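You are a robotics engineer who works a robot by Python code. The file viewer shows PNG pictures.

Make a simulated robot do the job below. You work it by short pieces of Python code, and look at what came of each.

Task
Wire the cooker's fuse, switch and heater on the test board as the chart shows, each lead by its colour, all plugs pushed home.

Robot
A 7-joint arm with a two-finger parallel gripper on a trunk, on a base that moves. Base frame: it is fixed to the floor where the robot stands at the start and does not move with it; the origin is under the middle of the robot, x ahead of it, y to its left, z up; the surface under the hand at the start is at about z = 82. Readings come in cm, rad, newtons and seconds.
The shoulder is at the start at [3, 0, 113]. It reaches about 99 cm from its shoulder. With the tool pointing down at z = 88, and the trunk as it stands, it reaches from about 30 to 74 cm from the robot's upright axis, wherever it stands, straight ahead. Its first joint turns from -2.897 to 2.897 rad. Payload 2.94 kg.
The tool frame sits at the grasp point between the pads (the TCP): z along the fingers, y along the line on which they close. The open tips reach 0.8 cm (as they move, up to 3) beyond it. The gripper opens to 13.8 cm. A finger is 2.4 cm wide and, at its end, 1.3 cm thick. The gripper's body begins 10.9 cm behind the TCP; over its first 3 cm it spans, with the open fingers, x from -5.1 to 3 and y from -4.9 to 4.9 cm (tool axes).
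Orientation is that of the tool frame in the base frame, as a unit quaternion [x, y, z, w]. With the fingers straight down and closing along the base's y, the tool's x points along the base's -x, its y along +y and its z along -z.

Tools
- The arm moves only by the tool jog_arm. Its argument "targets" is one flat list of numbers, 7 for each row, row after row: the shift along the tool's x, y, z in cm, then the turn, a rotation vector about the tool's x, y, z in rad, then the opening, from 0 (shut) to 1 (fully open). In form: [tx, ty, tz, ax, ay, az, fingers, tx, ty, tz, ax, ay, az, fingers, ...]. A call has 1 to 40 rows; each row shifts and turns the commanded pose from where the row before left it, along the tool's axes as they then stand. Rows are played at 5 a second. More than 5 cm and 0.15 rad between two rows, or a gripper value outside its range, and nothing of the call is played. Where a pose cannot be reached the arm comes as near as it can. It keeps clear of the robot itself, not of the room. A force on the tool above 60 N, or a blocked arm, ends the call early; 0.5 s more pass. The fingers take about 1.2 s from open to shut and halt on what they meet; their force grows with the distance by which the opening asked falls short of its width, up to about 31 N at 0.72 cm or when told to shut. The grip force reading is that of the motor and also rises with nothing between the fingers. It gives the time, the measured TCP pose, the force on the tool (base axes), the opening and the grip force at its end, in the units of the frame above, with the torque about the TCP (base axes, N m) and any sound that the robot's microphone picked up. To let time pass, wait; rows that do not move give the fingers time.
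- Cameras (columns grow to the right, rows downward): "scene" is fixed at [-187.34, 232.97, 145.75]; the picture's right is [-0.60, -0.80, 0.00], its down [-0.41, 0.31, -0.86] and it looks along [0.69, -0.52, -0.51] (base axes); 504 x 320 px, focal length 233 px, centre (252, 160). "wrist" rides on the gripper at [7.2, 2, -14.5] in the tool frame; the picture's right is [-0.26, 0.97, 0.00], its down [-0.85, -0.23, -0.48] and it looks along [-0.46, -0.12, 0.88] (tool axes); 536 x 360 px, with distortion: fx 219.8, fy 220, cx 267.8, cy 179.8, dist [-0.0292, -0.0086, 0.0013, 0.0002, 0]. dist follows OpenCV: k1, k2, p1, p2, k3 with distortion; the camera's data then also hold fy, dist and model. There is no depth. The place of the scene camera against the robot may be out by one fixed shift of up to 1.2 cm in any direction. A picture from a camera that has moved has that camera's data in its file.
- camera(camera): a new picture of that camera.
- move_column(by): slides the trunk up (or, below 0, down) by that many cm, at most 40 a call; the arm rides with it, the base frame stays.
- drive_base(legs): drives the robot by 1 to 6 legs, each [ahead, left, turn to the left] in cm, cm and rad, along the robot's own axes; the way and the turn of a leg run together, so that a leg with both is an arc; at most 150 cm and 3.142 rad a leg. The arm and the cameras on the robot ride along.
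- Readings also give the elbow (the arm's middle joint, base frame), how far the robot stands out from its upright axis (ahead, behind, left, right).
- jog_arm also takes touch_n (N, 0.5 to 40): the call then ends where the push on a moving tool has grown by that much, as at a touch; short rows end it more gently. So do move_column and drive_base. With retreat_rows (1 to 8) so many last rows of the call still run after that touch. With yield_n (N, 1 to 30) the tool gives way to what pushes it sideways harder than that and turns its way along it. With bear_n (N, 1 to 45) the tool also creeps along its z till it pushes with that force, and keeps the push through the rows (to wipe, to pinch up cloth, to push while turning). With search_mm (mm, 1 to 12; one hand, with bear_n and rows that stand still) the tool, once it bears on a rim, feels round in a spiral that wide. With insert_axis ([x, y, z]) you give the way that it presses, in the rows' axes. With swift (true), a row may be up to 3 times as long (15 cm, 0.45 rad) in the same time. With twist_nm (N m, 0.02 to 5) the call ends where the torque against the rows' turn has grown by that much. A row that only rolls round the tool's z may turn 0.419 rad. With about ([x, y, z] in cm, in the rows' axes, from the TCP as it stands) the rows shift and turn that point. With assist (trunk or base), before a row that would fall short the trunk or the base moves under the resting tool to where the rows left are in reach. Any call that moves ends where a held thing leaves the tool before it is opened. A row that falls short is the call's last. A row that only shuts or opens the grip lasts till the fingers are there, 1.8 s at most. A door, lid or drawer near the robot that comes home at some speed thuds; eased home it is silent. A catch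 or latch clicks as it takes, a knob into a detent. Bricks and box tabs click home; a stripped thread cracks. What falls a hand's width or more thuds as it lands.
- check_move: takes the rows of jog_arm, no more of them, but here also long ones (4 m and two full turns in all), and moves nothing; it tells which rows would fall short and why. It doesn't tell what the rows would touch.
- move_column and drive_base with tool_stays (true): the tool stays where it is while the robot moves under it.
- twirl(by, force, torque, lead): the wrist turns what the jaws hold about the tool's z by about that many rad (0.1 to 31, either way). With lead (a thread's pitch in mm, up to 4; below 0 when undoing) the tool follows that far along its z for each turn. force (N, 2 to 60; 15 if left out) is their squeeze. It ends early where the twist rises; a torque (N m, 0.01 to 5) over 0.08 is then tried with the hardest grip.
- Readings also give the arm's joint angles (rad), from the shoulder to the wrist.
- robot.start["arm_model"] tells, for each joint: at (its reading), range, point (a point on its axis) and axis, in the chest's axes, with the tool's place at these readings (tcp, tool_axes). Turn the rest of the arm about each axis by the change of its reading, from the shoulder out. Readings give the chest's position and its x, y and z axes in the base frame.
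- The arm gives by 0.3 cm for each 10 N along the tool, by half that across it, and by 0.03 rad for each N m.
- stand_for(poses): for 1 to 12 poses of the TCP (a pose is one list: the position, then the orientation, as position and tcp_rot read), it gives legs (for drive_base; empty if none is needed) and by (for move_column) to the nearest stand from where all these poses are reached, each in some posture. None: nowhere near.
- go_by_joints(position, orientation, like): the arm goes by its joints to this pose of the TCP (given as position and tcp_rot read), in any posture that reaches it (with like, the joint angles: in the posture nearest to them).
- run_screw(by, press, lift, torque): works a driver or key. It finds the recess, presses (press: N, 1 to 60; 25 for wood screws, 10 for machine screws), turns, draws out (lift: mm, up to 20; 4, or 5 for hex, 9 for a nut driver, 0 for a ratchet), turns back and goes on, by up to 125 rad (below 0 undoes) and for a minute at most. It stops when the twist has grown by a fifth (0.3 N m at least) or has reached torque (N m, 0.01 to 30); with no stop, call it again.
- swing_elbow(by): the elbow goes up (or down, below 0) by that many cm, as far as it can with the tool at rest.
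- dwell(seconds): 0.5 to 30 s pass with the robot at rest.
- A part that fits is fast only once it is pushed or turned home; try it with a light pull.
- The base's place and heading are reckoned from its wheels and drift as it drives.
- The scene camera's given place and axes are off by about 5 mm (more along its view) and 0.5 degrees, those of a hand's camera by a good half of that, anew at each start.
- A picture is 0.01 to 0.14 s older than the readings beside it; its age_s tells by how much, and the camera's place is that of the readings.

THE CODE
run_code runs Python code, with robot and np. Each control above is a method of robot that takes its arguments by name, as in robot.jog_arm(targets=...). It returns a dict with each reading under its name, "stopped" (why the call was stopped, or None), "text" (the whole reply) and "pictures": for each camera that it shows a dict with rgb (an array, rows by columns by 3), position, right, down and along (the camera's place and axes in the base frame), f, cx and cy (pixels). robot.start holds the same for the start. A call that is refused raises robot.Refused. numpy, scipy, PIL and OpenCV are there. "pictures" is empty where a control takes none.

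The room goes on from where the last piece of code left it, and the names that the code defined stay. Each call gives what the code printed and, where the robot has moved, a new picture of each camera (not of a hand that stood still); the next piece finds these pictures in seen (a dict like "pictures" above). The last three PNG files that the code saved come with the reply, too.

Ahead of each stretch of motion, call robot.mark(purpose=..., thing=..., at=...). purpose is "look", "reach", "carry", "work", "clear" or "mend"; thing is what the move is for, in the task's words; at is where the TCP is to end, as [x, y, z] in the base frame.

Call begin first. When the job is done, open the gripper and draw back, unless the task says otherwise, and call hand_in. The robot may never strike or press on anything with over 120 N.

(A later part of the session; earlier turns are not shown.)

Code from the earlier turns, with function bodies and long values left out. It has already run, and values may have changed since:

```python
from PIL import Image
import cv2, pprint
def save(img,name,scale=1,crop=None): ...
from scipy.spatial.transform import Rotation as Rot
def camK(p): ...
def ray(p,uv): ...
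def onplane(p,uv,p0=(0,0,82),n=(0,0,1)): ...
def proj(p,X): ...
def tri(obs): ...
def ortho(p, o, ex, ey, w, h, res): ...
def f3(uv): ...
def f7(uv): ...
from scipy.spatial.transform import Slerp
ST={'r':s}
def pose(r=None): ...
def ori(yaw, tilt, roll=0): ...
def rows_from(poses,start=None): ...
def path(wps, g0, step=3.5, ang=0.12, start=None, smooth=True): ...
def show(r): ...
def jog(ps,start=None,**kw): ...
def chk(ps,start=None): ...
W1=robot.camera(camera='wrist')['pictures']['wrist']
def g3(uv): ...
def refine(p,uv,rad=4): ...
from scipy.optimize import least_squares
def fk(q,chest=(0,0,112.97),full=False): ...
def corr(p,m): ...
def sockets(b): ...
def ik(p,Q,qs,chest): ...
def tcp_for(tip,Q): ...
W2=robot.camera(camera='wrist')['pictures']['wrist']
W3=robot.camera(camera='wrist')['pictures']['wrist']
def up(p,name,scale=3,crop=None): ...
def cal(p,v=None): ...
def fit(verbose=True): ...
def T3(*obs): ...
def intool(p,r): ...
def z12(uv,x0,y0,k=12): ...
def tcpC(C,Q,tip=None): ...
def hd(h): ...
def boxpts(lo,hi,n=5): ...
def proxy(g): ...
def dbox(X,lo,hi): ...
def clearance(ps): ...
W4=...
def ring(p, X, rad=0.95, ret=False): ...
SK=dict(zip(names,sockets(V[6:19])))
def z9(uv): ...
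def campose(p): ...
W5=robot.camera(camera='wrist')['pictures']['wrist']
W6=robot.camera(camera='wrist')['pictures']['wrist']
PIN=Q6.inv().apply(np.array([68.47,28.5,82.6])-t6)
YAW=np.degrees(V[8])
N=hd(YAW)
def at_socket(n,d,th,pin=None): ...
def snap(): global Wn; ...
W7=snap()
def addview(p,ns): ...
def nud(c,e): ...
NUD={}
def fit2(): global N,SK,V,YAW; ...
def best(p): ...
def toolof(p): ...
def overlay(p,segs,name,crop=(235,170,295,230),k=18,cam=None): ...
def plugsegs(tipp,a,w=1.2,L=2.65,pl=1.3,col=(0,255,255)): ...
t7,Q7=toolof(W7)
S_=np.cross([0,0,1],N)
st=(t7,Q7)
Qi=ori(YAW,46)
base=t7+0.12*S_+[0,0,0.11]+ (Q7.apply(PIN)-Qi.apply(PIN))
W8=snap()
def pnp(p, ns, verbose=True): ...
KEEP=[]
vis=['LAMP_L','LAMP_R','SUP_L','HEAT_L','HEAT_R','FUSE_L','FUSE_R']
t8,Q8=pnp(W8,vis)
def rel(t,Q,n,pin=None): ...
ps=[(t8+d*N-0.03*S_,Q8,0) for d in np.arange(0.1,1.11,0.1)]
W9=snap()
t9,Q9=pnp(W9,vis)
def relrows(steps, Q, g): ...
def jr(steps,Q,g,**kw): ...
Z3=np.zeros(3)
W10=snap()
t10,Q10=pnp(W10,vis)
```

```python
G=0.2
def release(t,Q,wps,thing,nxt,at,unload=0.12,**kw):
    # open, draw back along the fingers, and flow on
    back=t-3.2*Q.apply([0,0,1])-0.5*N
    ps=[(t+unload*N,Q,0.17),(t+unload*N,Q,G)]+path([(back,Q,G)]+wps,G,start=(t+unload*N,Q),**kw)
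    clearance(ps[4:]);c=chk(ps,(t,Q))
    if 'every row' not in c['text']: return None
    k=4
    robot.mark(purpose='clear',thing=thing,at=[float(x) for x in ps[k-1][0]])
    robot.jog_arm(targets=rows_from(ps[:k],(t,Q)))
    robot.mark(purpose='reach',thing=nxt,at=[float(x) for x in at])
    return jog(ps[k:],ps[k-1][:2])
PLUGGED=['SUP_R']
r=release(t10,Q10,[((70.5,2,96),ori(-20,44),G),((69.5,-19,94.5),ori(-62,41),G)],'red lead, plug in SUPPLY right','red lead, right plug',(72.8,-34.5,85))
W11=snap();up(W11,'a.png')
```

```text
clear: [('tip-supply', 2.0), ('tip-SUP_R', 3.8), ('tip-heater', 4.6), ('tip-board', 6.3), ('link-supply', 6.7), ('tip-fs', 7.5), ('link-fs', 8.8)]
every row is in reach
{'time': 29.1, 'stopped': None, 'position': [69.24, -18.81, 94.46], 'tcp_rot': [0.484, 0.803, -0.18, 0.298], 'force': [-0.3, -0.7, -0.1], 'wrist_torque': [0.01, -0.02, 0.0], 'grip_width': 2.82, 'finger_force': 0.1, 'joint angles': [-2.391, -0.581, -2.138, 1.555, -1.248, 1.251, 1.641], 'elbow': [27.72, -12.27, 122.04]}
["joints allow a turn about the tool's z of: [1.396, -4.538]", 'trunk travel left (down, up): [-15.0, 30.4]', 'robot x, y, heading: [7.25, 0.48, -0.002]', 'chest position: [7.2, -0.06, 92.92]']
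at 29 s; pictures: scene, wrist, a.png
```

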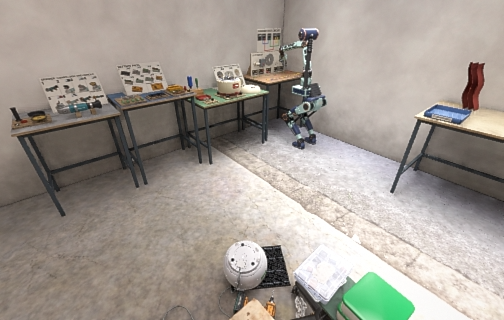

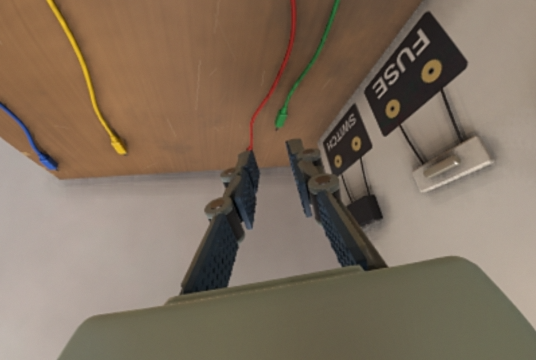

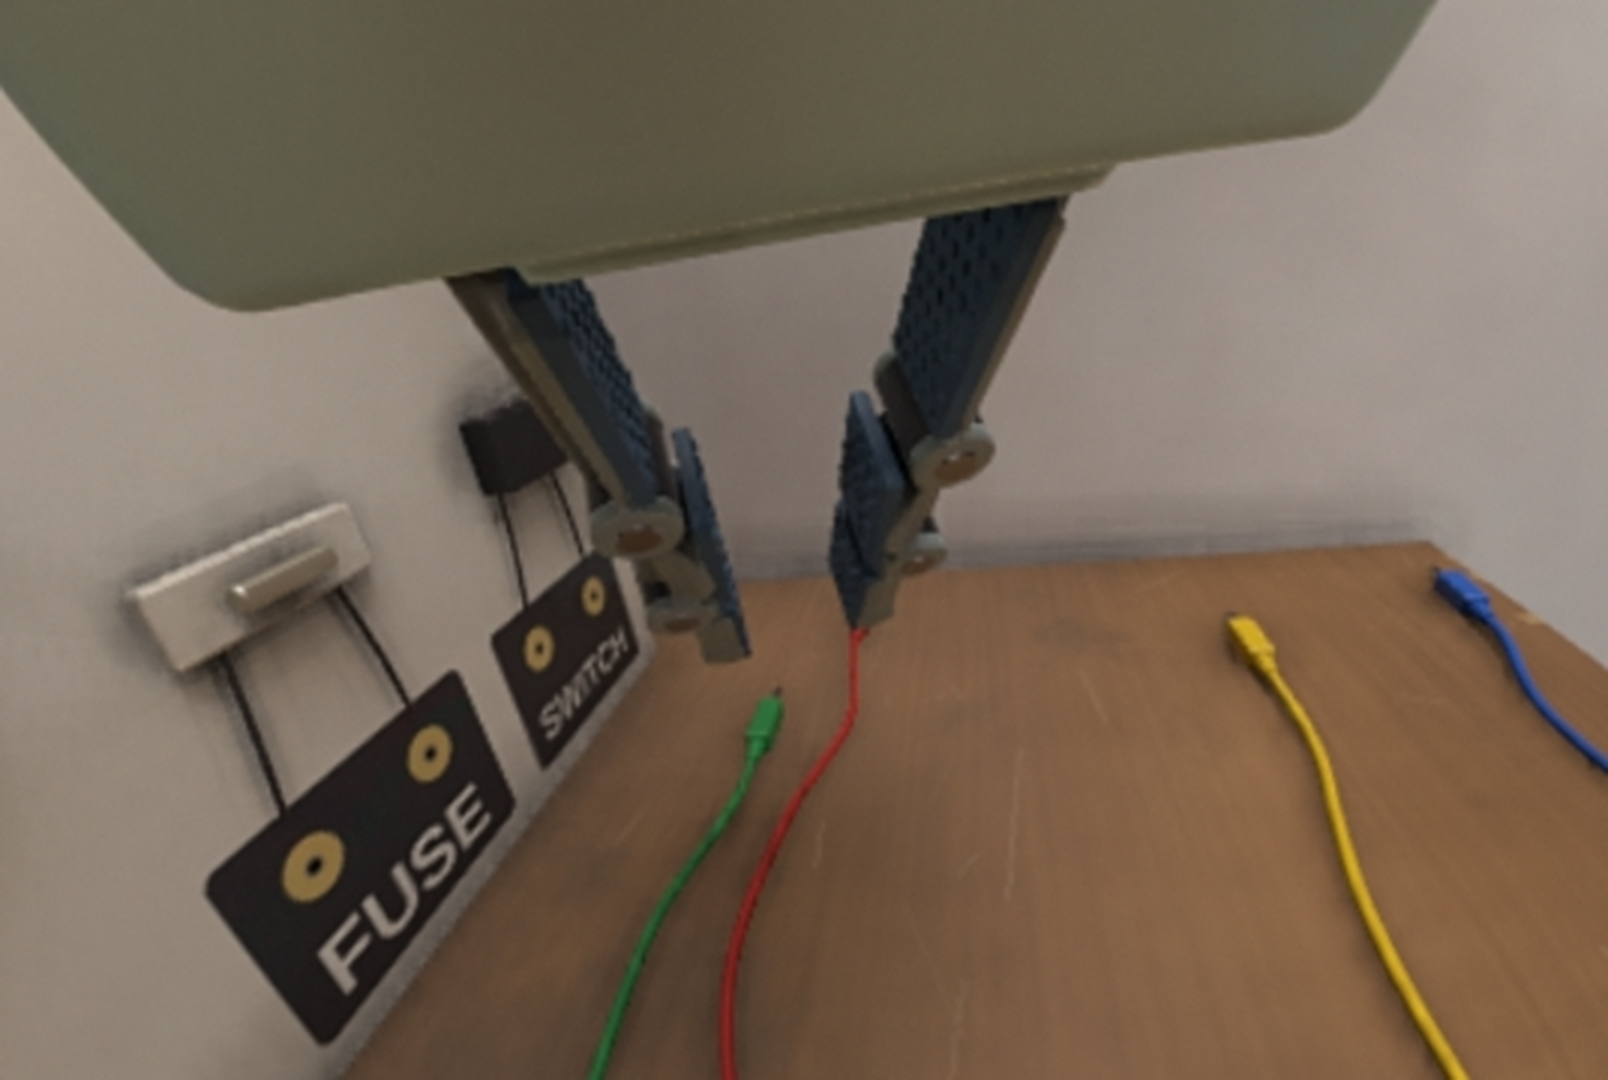

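```python
addview(W11,['FUSE_L','FUSE_R','SW_L','SW_R'])
addview(W10,vis)
fit2()
from scipy.spatial import ConvexHull
from scipy.optimize import minimize
def chroma(img,col):
    R_,G_,B_=[img[...,i].astype(float)+3 for i in range(3)]
    return dict(red=(R_-G_)/(R_+G_),green=(G_-R_)/(R_+G_),yellow=(G_-B_)/(G_+B_),blue=(B_-R_)/(B_+R_))[col]
sph=np.array([[np.cos(a)*np.cos(b),np.sin(a)*np.cos(b),np.sin(b)] for a in np.arange(0,6.28,.524) for b in np.arange(-1.57,1.58,.524)])
def shape(w=1.15,L=2.65,rr=.18):
    body=np.vstack([np.array([x,y,z])+rr*sph for x in(-rr,-L+rr) for y in(-w/2+rr,w/2-rr) for z in(-w/2+rr,w/2-rr)])
    an=np.arange(0,6.28,.4);boot=np.vstack([np.c_[np.full(len(an),x),q*np.cos(an),q*np.sin(an)] for x,q in((-L,.43),(-L-1.15,.3))])
    return body,boot
def place(X,sh,h,pit=0): return Rot.from_euler('ZY',[h,-pit],degrees=True).apply(X)+sh
def plugcost(cam,col,sh,h,shp,box,pit=0,dbg=False):
    x0,y0,x1,y1=box;k=6;m=np.zeros(((y1-y0)*k,(x1-x0)*k),np.uint8)
    for X in shp:
        uv=(proj(cam,place(X,sh,h,pit))-[x0,y0]+.5)*k-.5
        cv2.fillConvexPoly(m,np.round(cv2.convexHull(uv.astype(np.float32))*16).astype(np.int32),255,cv2.LINE_AA,4)
    m=cv2.erode(m,np.ones((2,2),np.uint8),anchor=(0,0)) if False else m
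    m=cv2.resize(cv2.GaussianBlur(m.astype(np.float32)/255,(0,0),.5*k),(x1-x0,y1-y0),interpolation=cv2.INTER_AREA)
    return m
def plugdata(p,col,sh,h):
    cam=best(p);shp=shape();uv=proj(cam,place(np.vstack(shp),sh,h))
    x0,y0=np.floor(uv.min(0)-6).astype(int);x1,y1=np.ceil(uv.max(0)+7).astype(int);x0=max(x0,0);y0=max(y0,0);x1=min(x1,536);y1=min(y1,360);box=(x0,y0,x1,y1)
    c=chroma(p['rgb'][y0:y1,x0:x1],col);m=plugcost(cam,col,sh,h,shp,box)
    bg=np.median(c[m<.02]);fg=np.median(c[m>.7]);a=np.clip((c-bg)/(fg-bg),0,1)
    b0,b1=proj(cam,place(np.array([[-3.2,0,0],[-6,0,0]]),sh,h));d=(b1-b0)/np.linalg.norm(b1-b0)
    yy,xx=np.mgrid[y0:y1,x0:x1];wt=np.clip(1-((xx-b0[0])*d[0]+(yy-b0[1])*d[1])/2,0,1)
    return cam,a,wt,box
ZAX=82.7;SHP=(1.15,2.65)
def plugfit(ps_,col,sh,h,freez=False,freeshape=False,name=None):
    sh=np.array(sh,float)
    for it in range(2):
        D=[plugdata(p,col,sh,h) for p in ps_]
        def res(x):
            shp=shape(*(x[4:6] if freeshape else SHP));s3=np.r_[x[:2],x[3] if freez else ZAX]
            return np.concatenate([((plugcost(cam,col,s3,x[2]*10,shp,box)-a)*wt).ravel() for cam,a,wt,box in D]+[1e-2*(x[3:]-np.r_[ZAX,SHP])])
        x=np.r_[sh[:2],h/10,sh[2] if freez else ZAX,SHP]
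        for j in range(12):
            f=res(x);J=np.array([(res(x+e)-res(x-e))/.12 for e in np.eye(6)*.06]).T
            w=1/np.sqrt(1+(f/.3)**2);dx=-np.linalg.lstsq(J*w[:,None],f*w,rcond=None)[0];x+=np.clip(dx,-.4,.4)
            if abs(dx).max()<.004:break
        sh=np.r_[x[:2],x[3] if freez else ZAX];h=x[2]*10
    print(col,'shoulder',sh,'heading %.1f'%h,'shape',x[4:6],'cost %.1f'%(f@f))
    if name:
        ims=[]
        for p in ps_:
            shp=shape(*(x[4:6] if freeshape else SHP));cam=best(p);cu=np.round(np.array([535,359])-proj(cam,sh-1.3*hd(h))[0]).astype(int)
            segs=[]
            for X in shp:
                Xw=place(X,sh,h);i=ConvexHull(proj(cam,Xw)).vertices;segs.append((Xw[np.r_[i,i[0]]],(0,255,255)))
            segs.append((np.array([sh,sh+1.3*hd(h)]),(255,255,255)))
            ims.append(overlay(p,segs,None,(cu[0]-28,cu[1]-28,cu[0]+28,cu[1]+28),9))
        Image.fromarray(np.hstack(ims)).save(name)
    return sh,h
shL,hL=plugfit([W2,W4,W5],'red',(68.47,27.07,82.7),93,True,True,'a.png')
shR,hR=plugfit([W1,W2,W3],'red',(72.7,-38,82.7),-87,True,False,'b.png')
shG,hG=plugfit([W1,W3,W11],'green',(74.9,-28,82.7),-87,True,True,'c.png')
print('red boot now',onplane(best(W11),g3((858,640)),(0,0,82.6)))
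```

```text
FUSE_L 0.93 [-0.006  0.097  0.103]; FUSE_R 0.94 [-0.006  0.105  0.096]; SW_L 0.99 [-0.007  0.119  0.096]; SW_R 1.03 [-0.008  0.126  0.06 ]; 
LAMP_L 0.93 [ 0.    -0.005  0.107]; LAMP_R 0.95 [ 0.    -0.004  0.096]; SUP_L 0.96 [ 0.    -0.007  0.082]; HEAT_L 0.95 [ 0.001 -0.012  0.069]; HEAT_R 0.95 [ 0.001 -0.008  0.056]; FUSE_L 0.96 [ 0.001 -0.013  0.025]; FUSE_R 0.98 [ 0.001 -0.017 -0.   ]; 
mount [-0.265  0.306 -0.198] [ 0.992 -1.097 -4.191] board [ 82.262  88.169   0.062  28.272  23.475  16.825  12.032   1.876  -2.918 -13.114 -17.91  -24.636 -29.431] yaw 3.540850725425618 
sd [0.05  0.111 0.046 0.001 0.002 0.001 0.055 0.123 0.002 0.067] rms px 0.06664540984678916 last nudge [-0.017 -0.023 -0.026 -0.     0.     0.   ]
red shoulder [68.454 27.007 82.79 ] heading 93.5 shape [1.029 2.684] cost 15.1
red shoulder [ 72.83  -37.984  82.709] heading -84.3 shape [1.15 2.65] cost 10.6
green shoulder [ 75.164 -28.281  82.837] heading -85.1 shape [0.975 2.731] cost 5.4
red boot now [[ 72.299 -34.38   82.6  ]]
at 29 s; pictures: a.png, b.png, c.png
```

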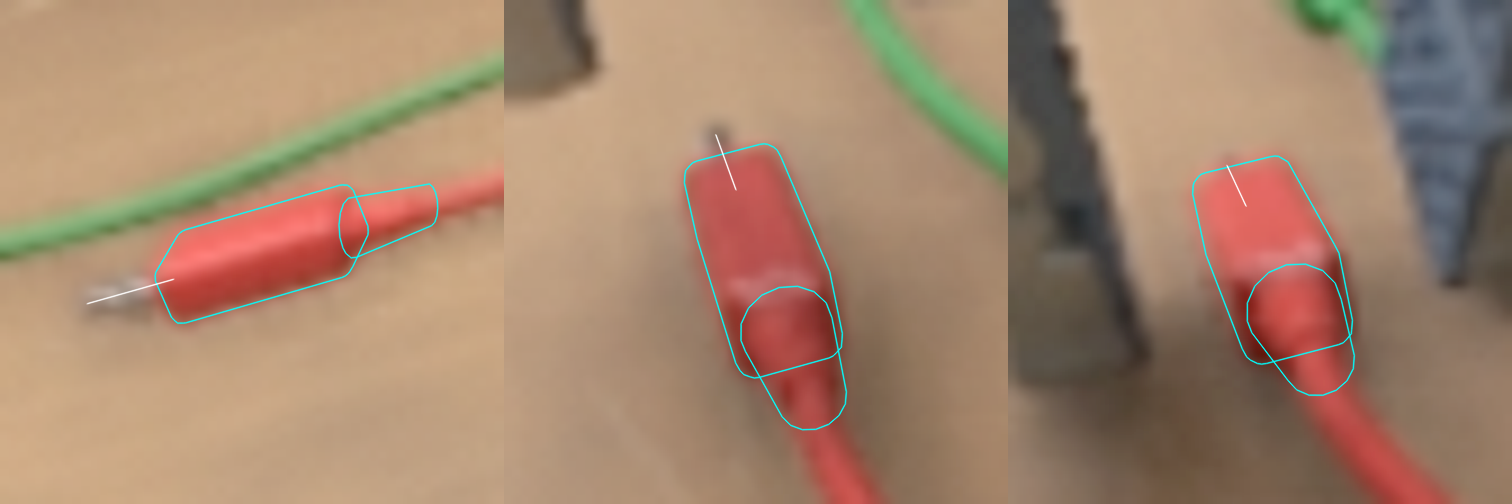

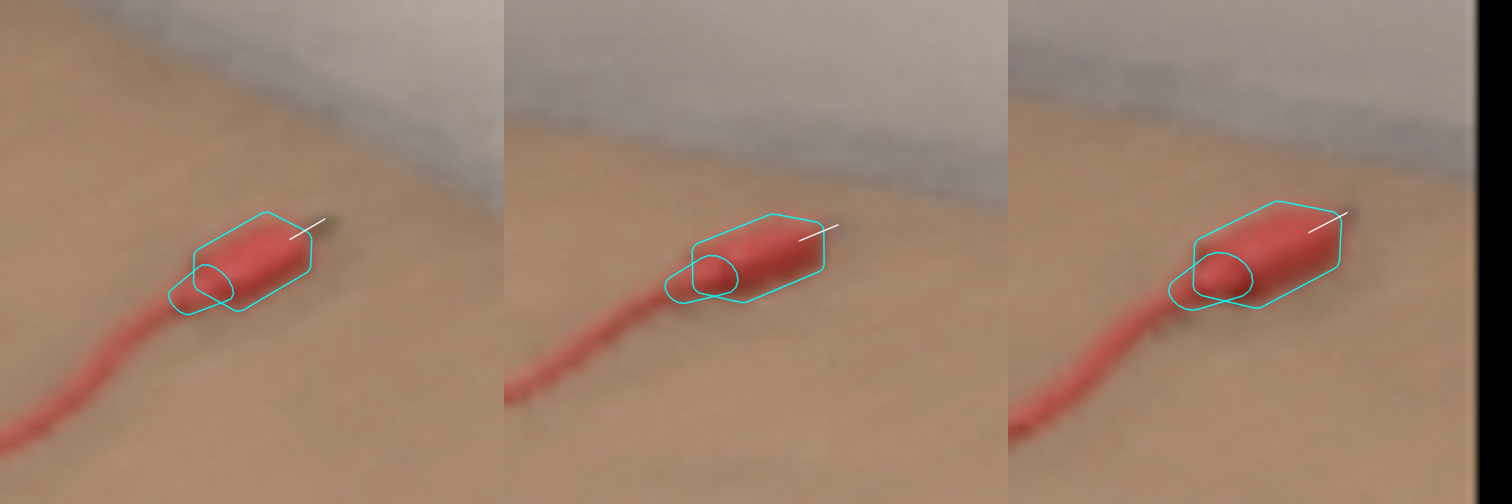

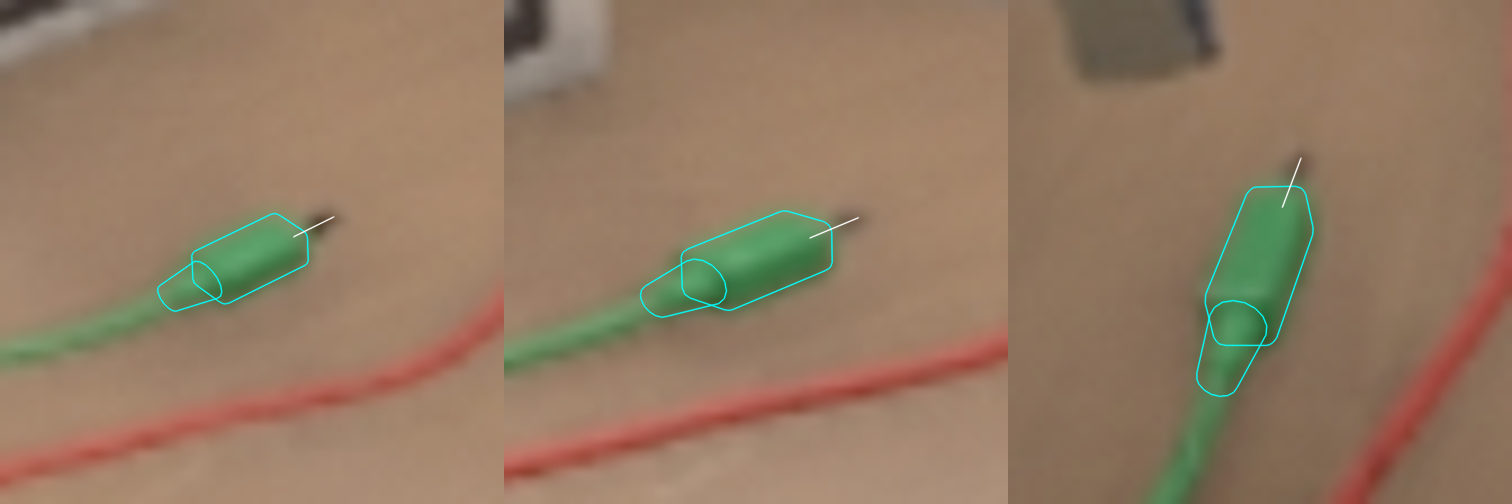

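```python
ZAX=82.8;SHP=(1.02,2.7);ZT=82.25;TIP=2.57
def grasp_pose(sh,h,th,D=None,lift=0.12):
    D=D or (2.2 if th>43 else 2.3)
    Q=ori(h,th);C=np.array(sh,float)-D*hd(h);C[2]=ZT+lift;return tcpC(C,Q),Q
st=toolof(W11)
Pg,Qg=grasp_pose((72.72,-38.0,82.8),-85.5,46)
ps=path([(Pg+[0,0.3,3],Qg,G)],G,start=st);clearance(ps);c=chk(ps,st)
if 'every row' in c['text']:
    r=jog(ps,st);W12=snap();KEEP.append(W12)
    shR,hR=plugfit([W12],'red',(72.72,-38,82.8),-85.5,name='b.png');up(W12,'a.png')
```

```text
clear: [('tip-table', 2.9), ('body-fs', 5.3), ('link-fs', 5.7), ('cam-fs', 5.9), ('wrist-fs', 5.9), ('wrist-heater', 6.1), ('body-board', 7.4)]
every row is in reach
{'time': 30.7, 'stopped': None, 'position': [72.43, -34.8, 87.97], 'tcp_rot': [0.626, 0.675, -0.266, 0.286], 'force': [0.5, -0.7, 0.0], 'wrist_torque': [0.0, 0.03, -0.01], 'grip_width': 2.82, 'finger_force': 0.1, 'joint angles': [-2.442, -1.012, -2.154, 1.093, -1.6, 1.508, 1.745], 'elbow': [36.19, -18.2, 110.47]}
["joints allow a turn about the tool's z of: [1.222, -4.712]", 'trunk travel left (down, up): [-15.0, 30.4]', 'robot x, y, heading: [7.25, 0.48, -0.002]', 'chest position: [7.2, -0.06, 92.91]']
red shoulder [ 72.87  -37.574  82.8  ] heading -86.8 shape [1.02 2.7 ] cost 5.1
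at 31 s; pictures: scene, wrist, b.png, a.png
```

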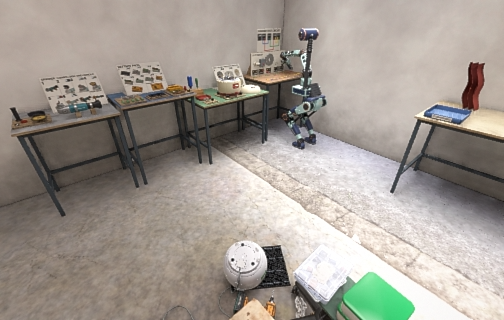

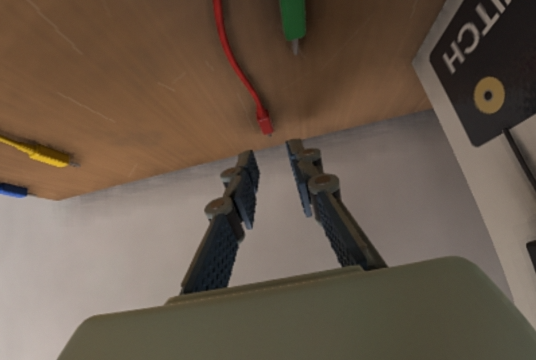

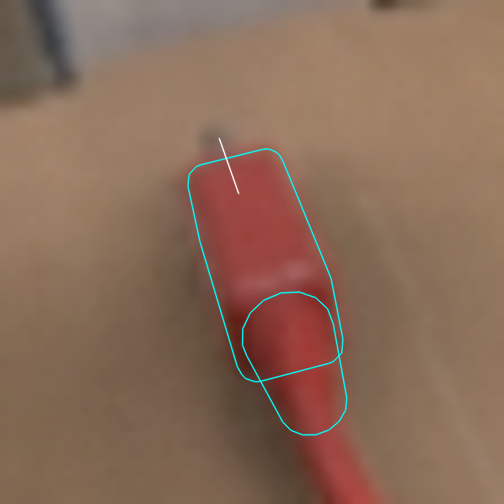

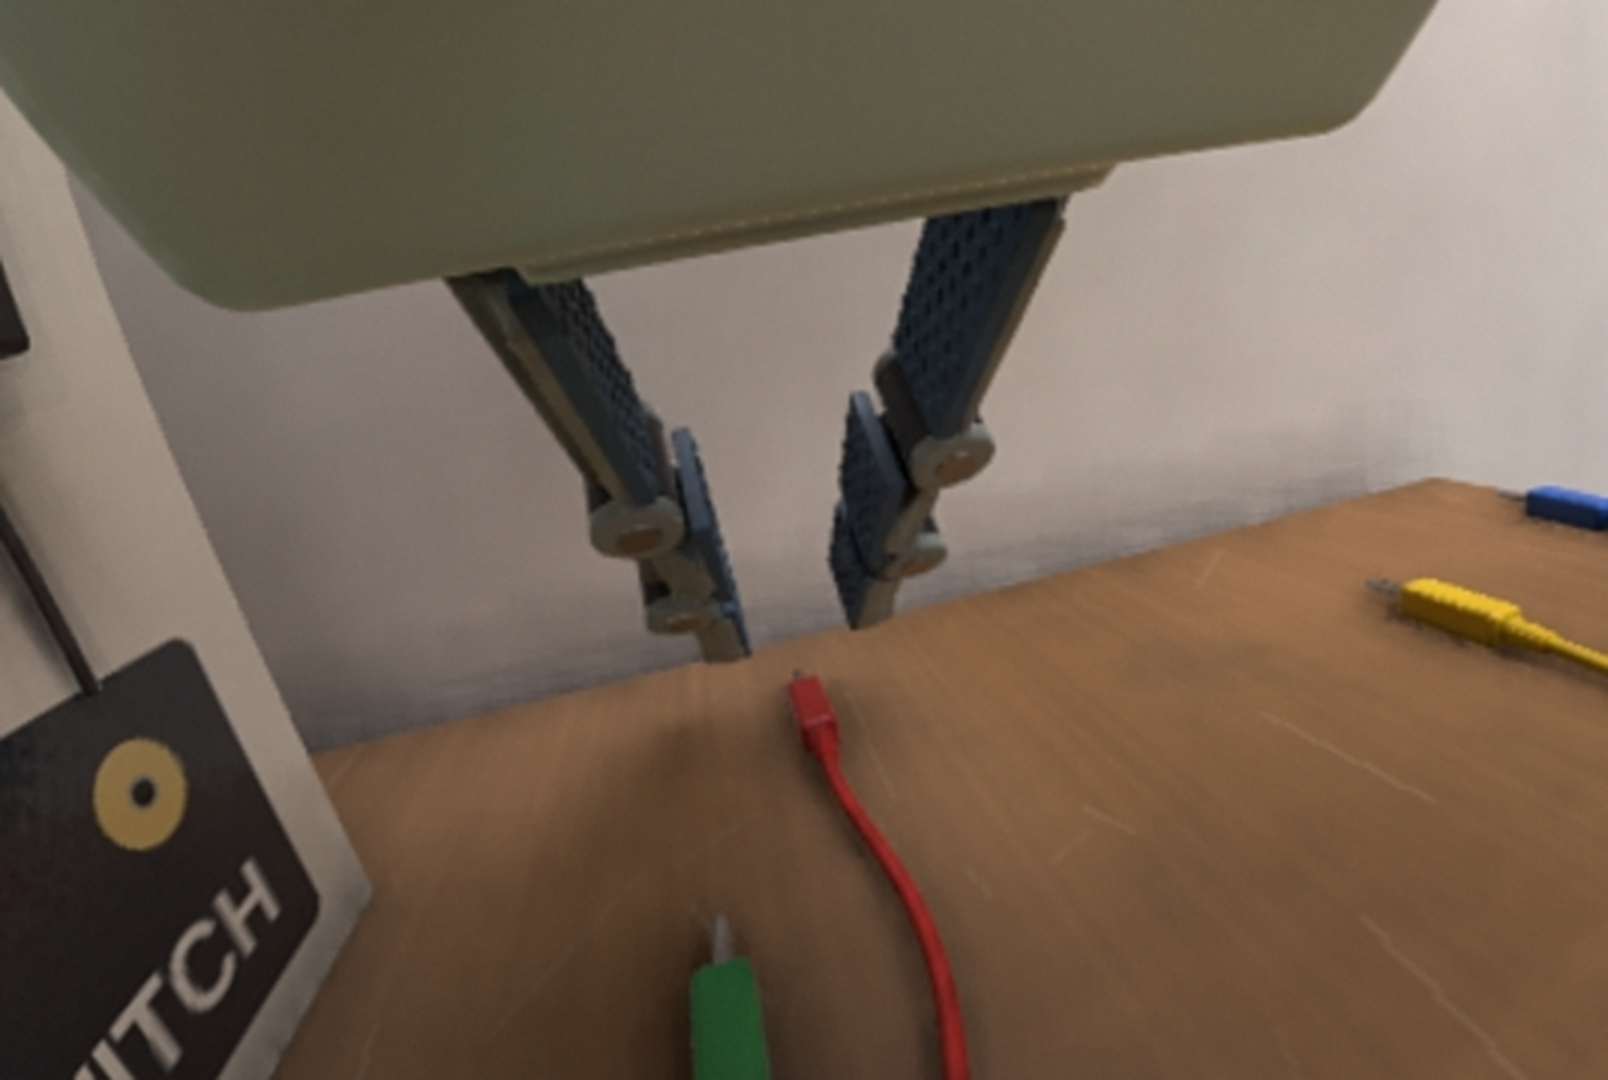

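```python
def curpose(p,r=None):
    return toolof(p)
def do_grasp(p,col,sh,h,th,thing,D=None,g=None):
    g=g or G
    st=toolof(p);Pg,Qg=grasp_pose(sh,h,th,D)
    robot.mark(purpose='reach',thing=thing,at=[float(x) for x in Pg])
    dz=st[0][2]-Pg[2];d0=st[0]-Pg;d0[2]=0;sl=Slerp([0,1],Rot.concatenate([st[1],Qg]))
    ps=[(Pg+d0*.3+[0,0,dz*.75],sl(.7),g),(Pg+[0,0,dz*.45],Qg,g),(Pg+[0,0,.7],Qg,g),(Pg+[0,0,.3],Qg,g),(Pg+[0,0,.1],Qg,g),(Pg,Qg,g)]
    r=jog(ps,st,touch_n=4)
    A=snap();KEEP.append(A);tA,QA=toolof(A);print('at',tA,'aim',Pg)
    if r['stopped'] and tA[2]>Pg[2]+.3: print('stopped high');return A,None
    up_=0.1 if r['stopped'] else 0
    r=jr([[0,0,up_],Z3] if up_ else [Z3],Qg,[g,0] if up_ else 0)
    B=snap();KEEP.append(B);print('at',toolof(B)[0]);return A,B
pnp(W12,['SW_R']);shR,hR=plugfit([W12],'red',shR,hR)
A,B=do_grasp(W12,'red',shR,hR,46,'red lead, right plug')
def zoom(p,crop=(235,170,295,230),k=12): return overlay(p,[],None,crop,k)
Image.fromarray(np.vstack([np.hstack([zoom(W5),zoom(W6)]),np.hstack([zoom(A),zoom(B)])])).save('a.png')
```

```text
nudge [-0.2   -0.208 -0.024] [-0.07   0.141 -0.448] rms 0.005614921700249838
red shoulder [ 72.662 -37.745  82.8  ] heading -86.8 shape [1.02 2.7 ] cost 5.1
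{'time': 32.6, 'stopped': None, 'position': [72.3, -34.16, 85.08], 'tcp_rot': [0.633, 0.667, -0.268, 0.287], 'force': [0.3, -0.2, -0.3], 'wrist_torque': [0.02, 0.03, 0.0], 'grip_width': 2.82, 'finger_force': 0.0, 'joint angles': [-2.447, -1.038, -2.171, 1.133, -1.621, 1.499, 1.826], 'elbow': [36.66, -18.35, 109.52]}
["joints allow a turn about the tool's z of: [1.222, -4.712]", 'trunk travel left (down, up): [-15.0, 30.4]', 'robot x, y, heading: [7.25, 0.48, -0.002]', 'chest position: [7.2, -0.06, 92.91]']
at [ 72.399 -34.328  85.217] aim [ 72.483 -34.535  85.018]
{'time': 33.4, 'stopped': None, 'position': [72.3, -34.16, 85.09], 'tcp_rot': [0.633, 0.667, -0.268, 0.287], 'force': [0.2, -0.3, 1.7], 'wrist_torque': [-0.01, 0.02, 0.01], 'grip_width': 1.13, 'finger_force': 31.0, 'joint angles': [-2.447, -1.038, -2.171, 1.133, -1.621, 1.499, 1.826], 'elbow': [36.66, -18.35, 109.52]}
['mean force: [-0.06, -0.19, -0.18]', "joints allow a turn about the tool's z of: [1.222, -4.712]", 'trunk travel left (down, up): [-15.0, 30.4]', 'robot x, y, heading: [7.25, 0.48, -0.002]', 'chest position: [7.2, -0.06, 92.91]']
at [ 72.401 -34.329  85.221]
at 33 s; pictures: scene, wrist, a.png
```

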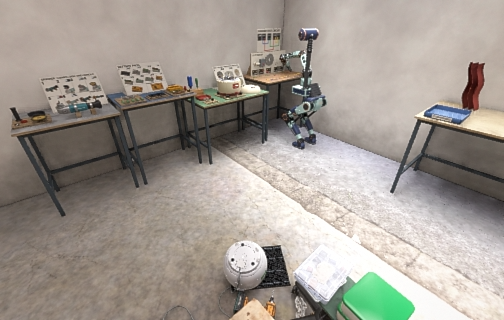

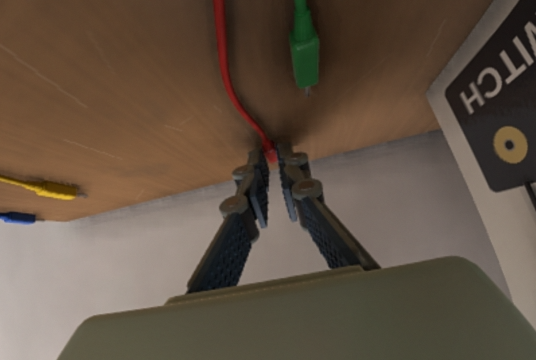

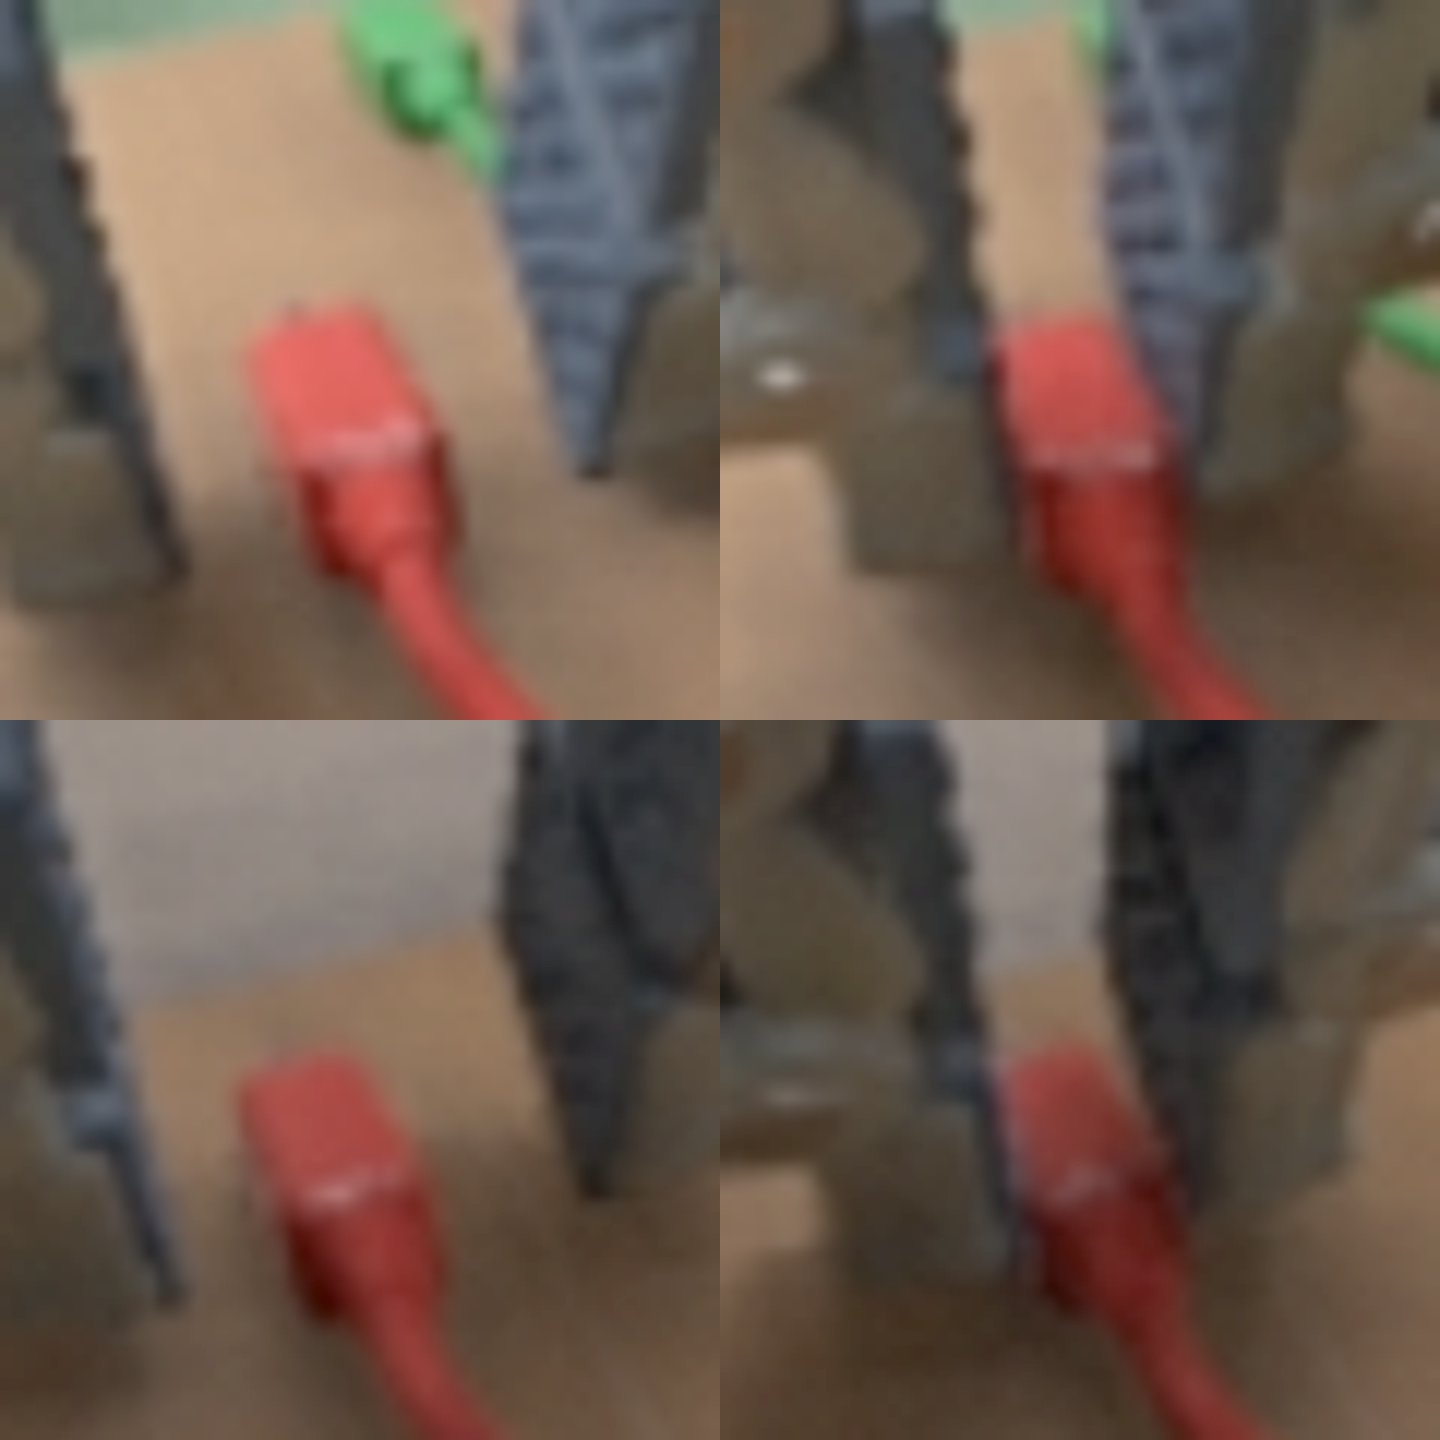

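```python
S_=np.cross([0,0,1],N)
t10,Q10=toolof(W10);HOME=Q10.inv().apply(SK['SUP_R']-t10);print('HOME',HOME,ori(0,46).apply(HOME))
def home_pose(n,th=46,home=None):
    Q=ori(YAW,th);return SK[n]-Q.apply(HOME if home is None else home),Q
def carry(B,n,wps,thing,th=46,home=None,gap=2.3,step=2.8):
    st=toolof(B);Ph,Qh=home_pose(n,th,home)
    ps=path(wps+[(Ph-(gap+2.5)*N+[0,0,.3],Qh,0),(Ph-gap*N,Qh,0)],0,start=st,step=step)
    clearance(ps[2:]);clearance([(Ph,Qh,.09)]);c=chk(ps+[(Ph,Qh,0)],st)
    if 'every row' not in c['text']: return None
    robot.mark(purpose='carry',thing=thing,at=[float(x) for x in Ph])
    jog(ps,st);p=snap();KEEP.append(p);return p
tB,QB=toolof(B)
Wc=carry(B,'FUSE_L',[(tB+[-.3,.6,3.5],ori(-82,46),0),((68.5,-23,91.5),ori(-35,46),0)],'red lead, plug to FUSE left')
up(Wc,'a.png')
Image.fromarray(np.hstack([zoom(W7),zoom(Wc)])).save('b.png')
```

```text
HOME [-0.517 -0.03   3.904] [ 3.168 -0.03  -2.34 ]
clear: [('tip-board', 2.8), ('tip-fs', 3.2), ('tip-heater', 4.4), ('tip-table', 4.6), ('link-fs', 5.9), ('link-heater', 6.0), ('body-fs', 7.6)]
clear: [('tip-board', 0.5), ('tip-fs', 1.6), ('tip-heater', 3.0), ('link-fs', 3.6), ('link-heater', 3.6), ('tip-table', 5.3), ('body-heater', 5.7)]
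every row is in reach
{'time': 36.9, 'stopped': None, 'position': [77.7, -13.05, 90.44], 'tcp_rot': [-0.028, 0.92, 0.012, 0.391], 'force': [0.3, 0.2, -1.2], 'wrist_torque': [0.0, -0.02, 0.02], 'grip_width': 1.13, 'finger_force': 31.1, 'joint angles': [-1.974, -0.993, -1.667, 1.679, -1.428, 0.71, 0.606], 'elbow': [25.3, -26.51, 112.41]}
["joints allow a turn about the tool's z of: [3.316, -3.491]", 'trunk travel left (down, up): [-15.0, 30.4]', 'robot x, y, heading: [7.25, 0.48, -0.002]', 'chest position: [7.2, -0.06, 92.91]']
at 37 s; pictures: scene, wrist, a.png, b.png
```

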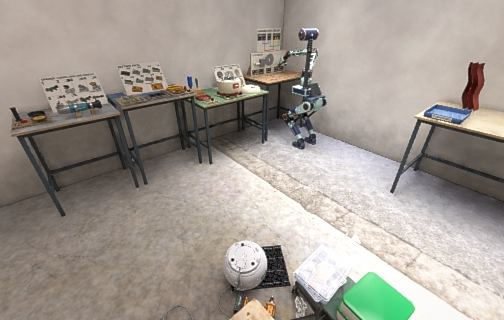

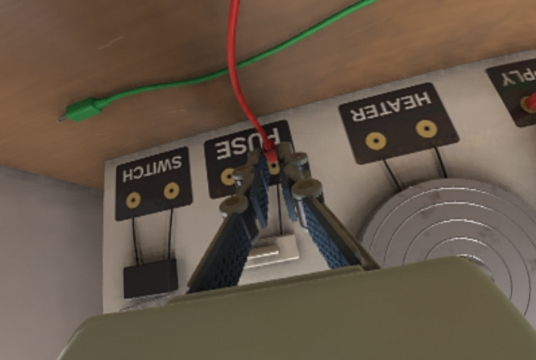

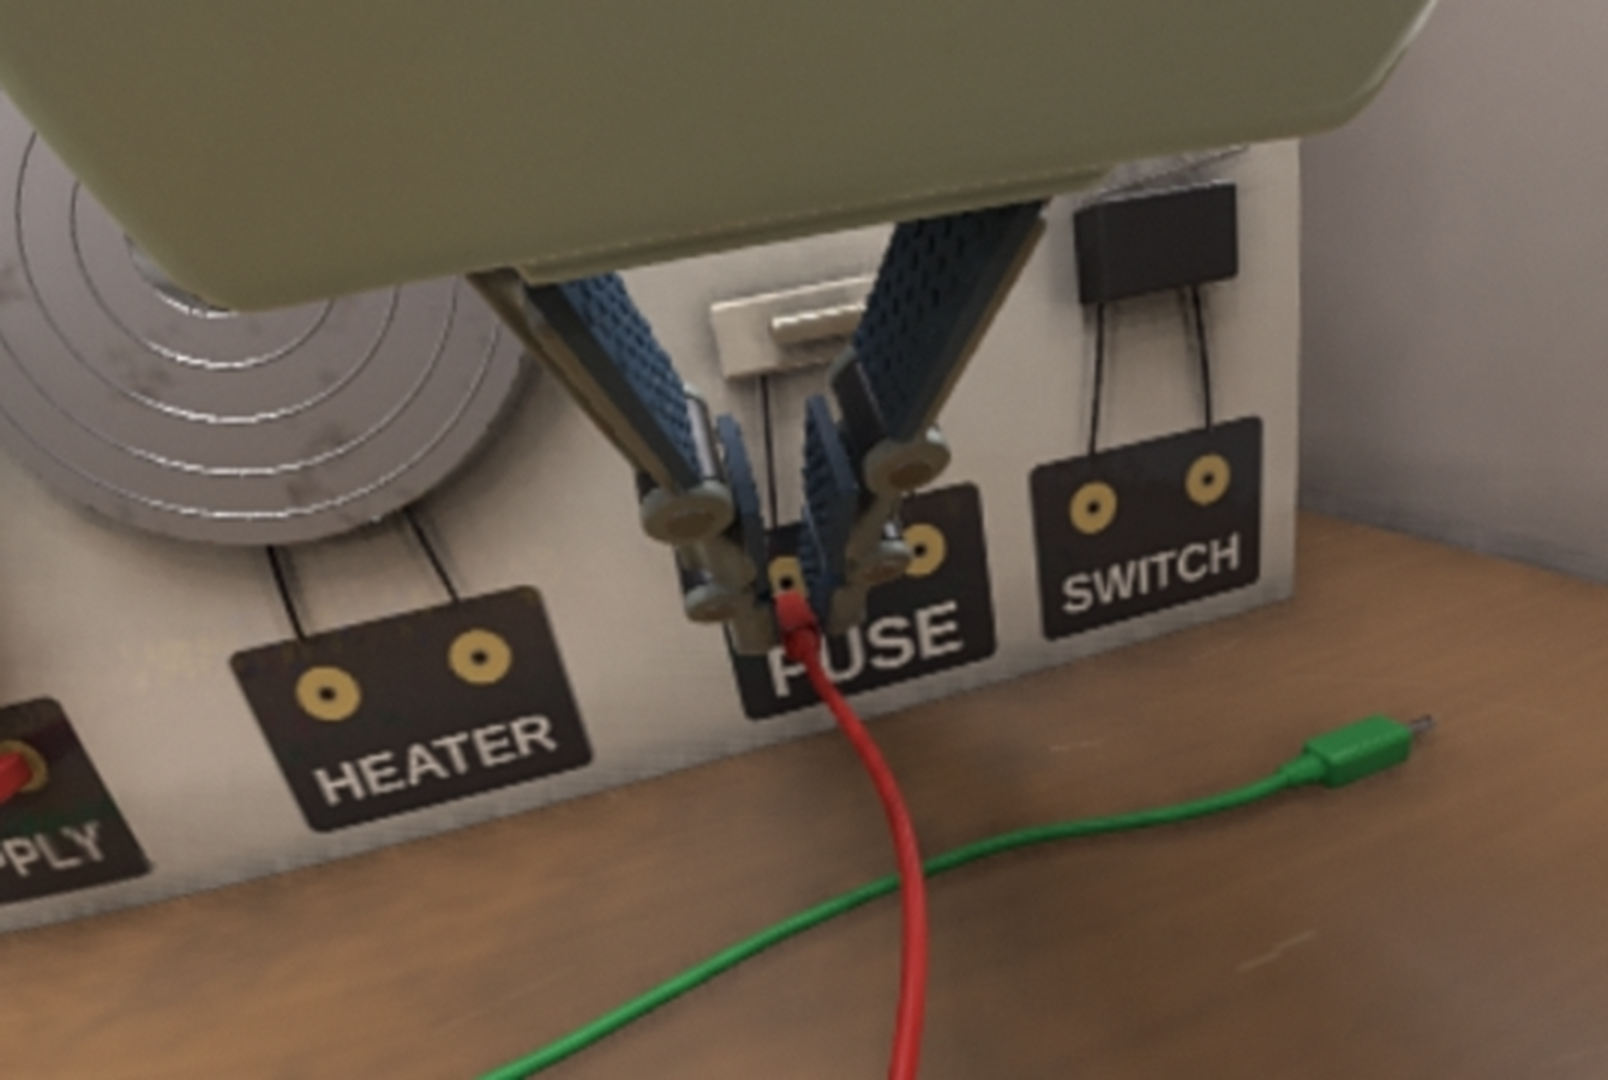

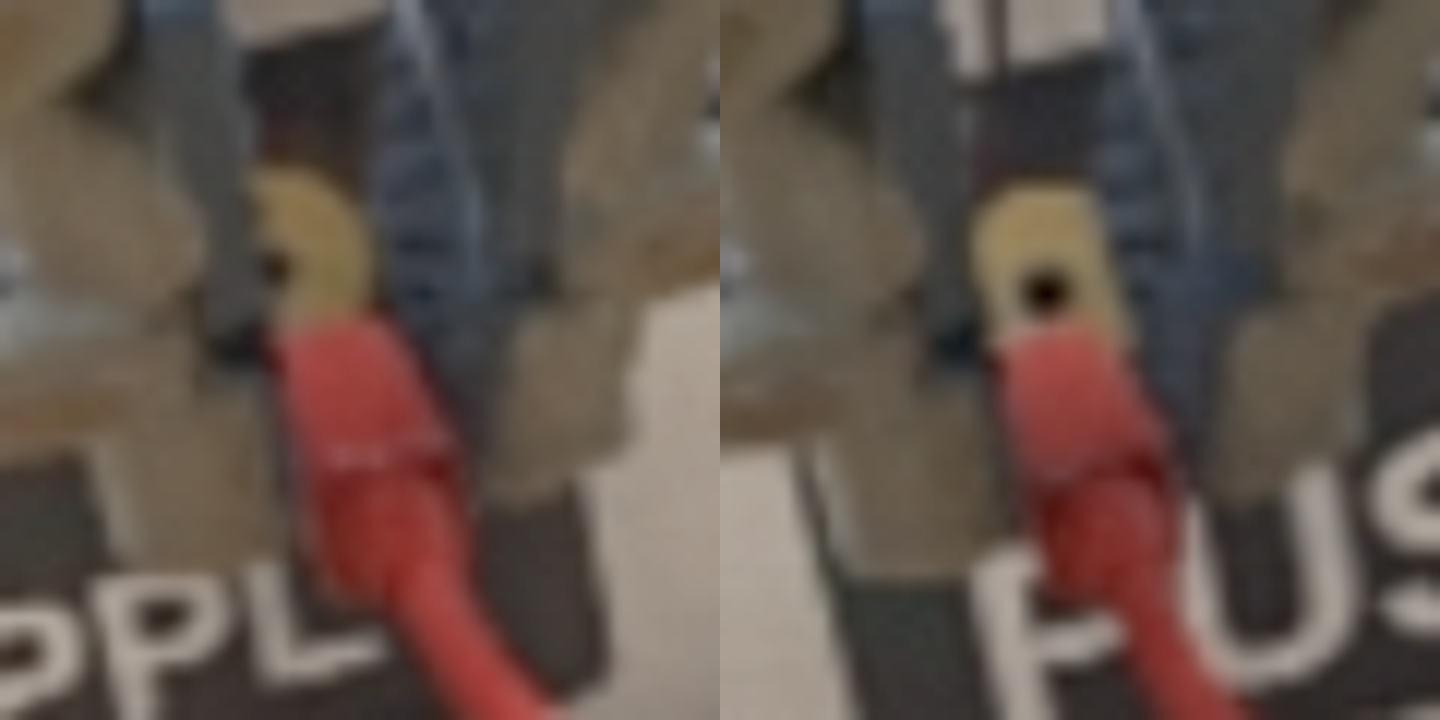

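```python
def offs(t,Q,n,home=None):
    d=t+Q.apply(HOME if home is None else home)-SK[n];return np.array([d@N,d@S_,d[2]])
def insert(p,n,ns,thing,th=46,home=None,over=0.7):
    t,Q=pnp(p,ns);o=offs(t,Q,n,home);print('offset',o)
    Ph,Qh=home_pose(n,th,home)
    robot.mark(purpose='work',thing=thing,at=[float(x) for x in Ph])
    ps=[(Ph+d*N,Qh,0) for d in [min(-1.9,o[0]+.3),-1.6,-1.35,-1.1,-.85,-.6]]
    r=jog(ps,(t,Q),touch_n=8)
    if r['stopped']:
        q=snap();t,Q=pnp(q,ns);print('STOP offset',offs(t,Q,n,home));return q,False
    steps=[.2,.2,.2,.2,.15,.15,.1,.1];steps=np.array(steps)*(over+.6)/1.3
    r=jr([d*N for d in steps],Qh,0,touch_n=24)
    q=snap();t,Q=pnp(q,ns);print('offset',offs(t,Q,n,home));return q,'snap' in r['text']
def tug(p,n,ns,th=46,home=None):
    Qh=ori(YAW,th);f=-np.array(ST['r']['force'])@N
    d=max(f,0)/21+0.14
    r=jr([-d*.55*N,-d*.35*N,-d*.1*N,Z3,Z3],Qh,0)
    q=snap();t,Q=pnp(q,ns);print('after pull',offs(t,Q,n,home));return q
ns=['HEAT_L','HEAT_R','SW_L','SW_R']
Wd,ok=insert(Wc,'FUSE_L',ns,'red lead, plug into FUSE left')
if ok: Wd=tug(Wd,'FUSE_L',ns)
Image.fromarray(np.hstack([zoom(W10),zoom(Wd)])).save('b.png')
```

```text
nudge [ 0.009 -0.128 -0.062] [ 1.18   0.245 -0.447] rms 0.04805425163563864
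offset [-2.199  0.327  0.056]
{'time': 39.0, 'stopped': "stopped in row 6: the force on the tool changed by as much as was asked; the commanded pose now lies on the row's line, as far along as the tool got", 'position': [79.1, -13.15, 90.68], 'tcp_rot': [-0.028, 0.92, 0.013, 0.392], 'force': [-2.6, 1.5, 2.0], 'wrist_torque': [0.03, -0.01, 0.07], 'grip_width': 1.13, 'finger_force': 30.4, 'joint angles': [-2.011, -1.012, -1.679, 1.623, -1.417, 0.721, 0.571], 'elbow': [26.29, -26.24, 111.61]}
["joints allow a turn about the tool's z of: [3.316, -3.491]", 'trunk travel left (down, up): [-15.0, 30.4]', 'robot x, y, heading: [7.26, 0.48, -0.002]', 'chest position: [7.18, -0.05, 92.91]', "stopped in row 6: the force on the tool changed by as much as was asked; the commanded pose now lies on the row's line, as far along as the tool got"]
nudge [-0.107 -0.036  0.1  ] [-0.094 -0.156 -0.129] rms 0.03387152639831184
STOP offset [-0.905  0.005  0.115]
at 39 s; pictures: scene, wrist, b.png
```

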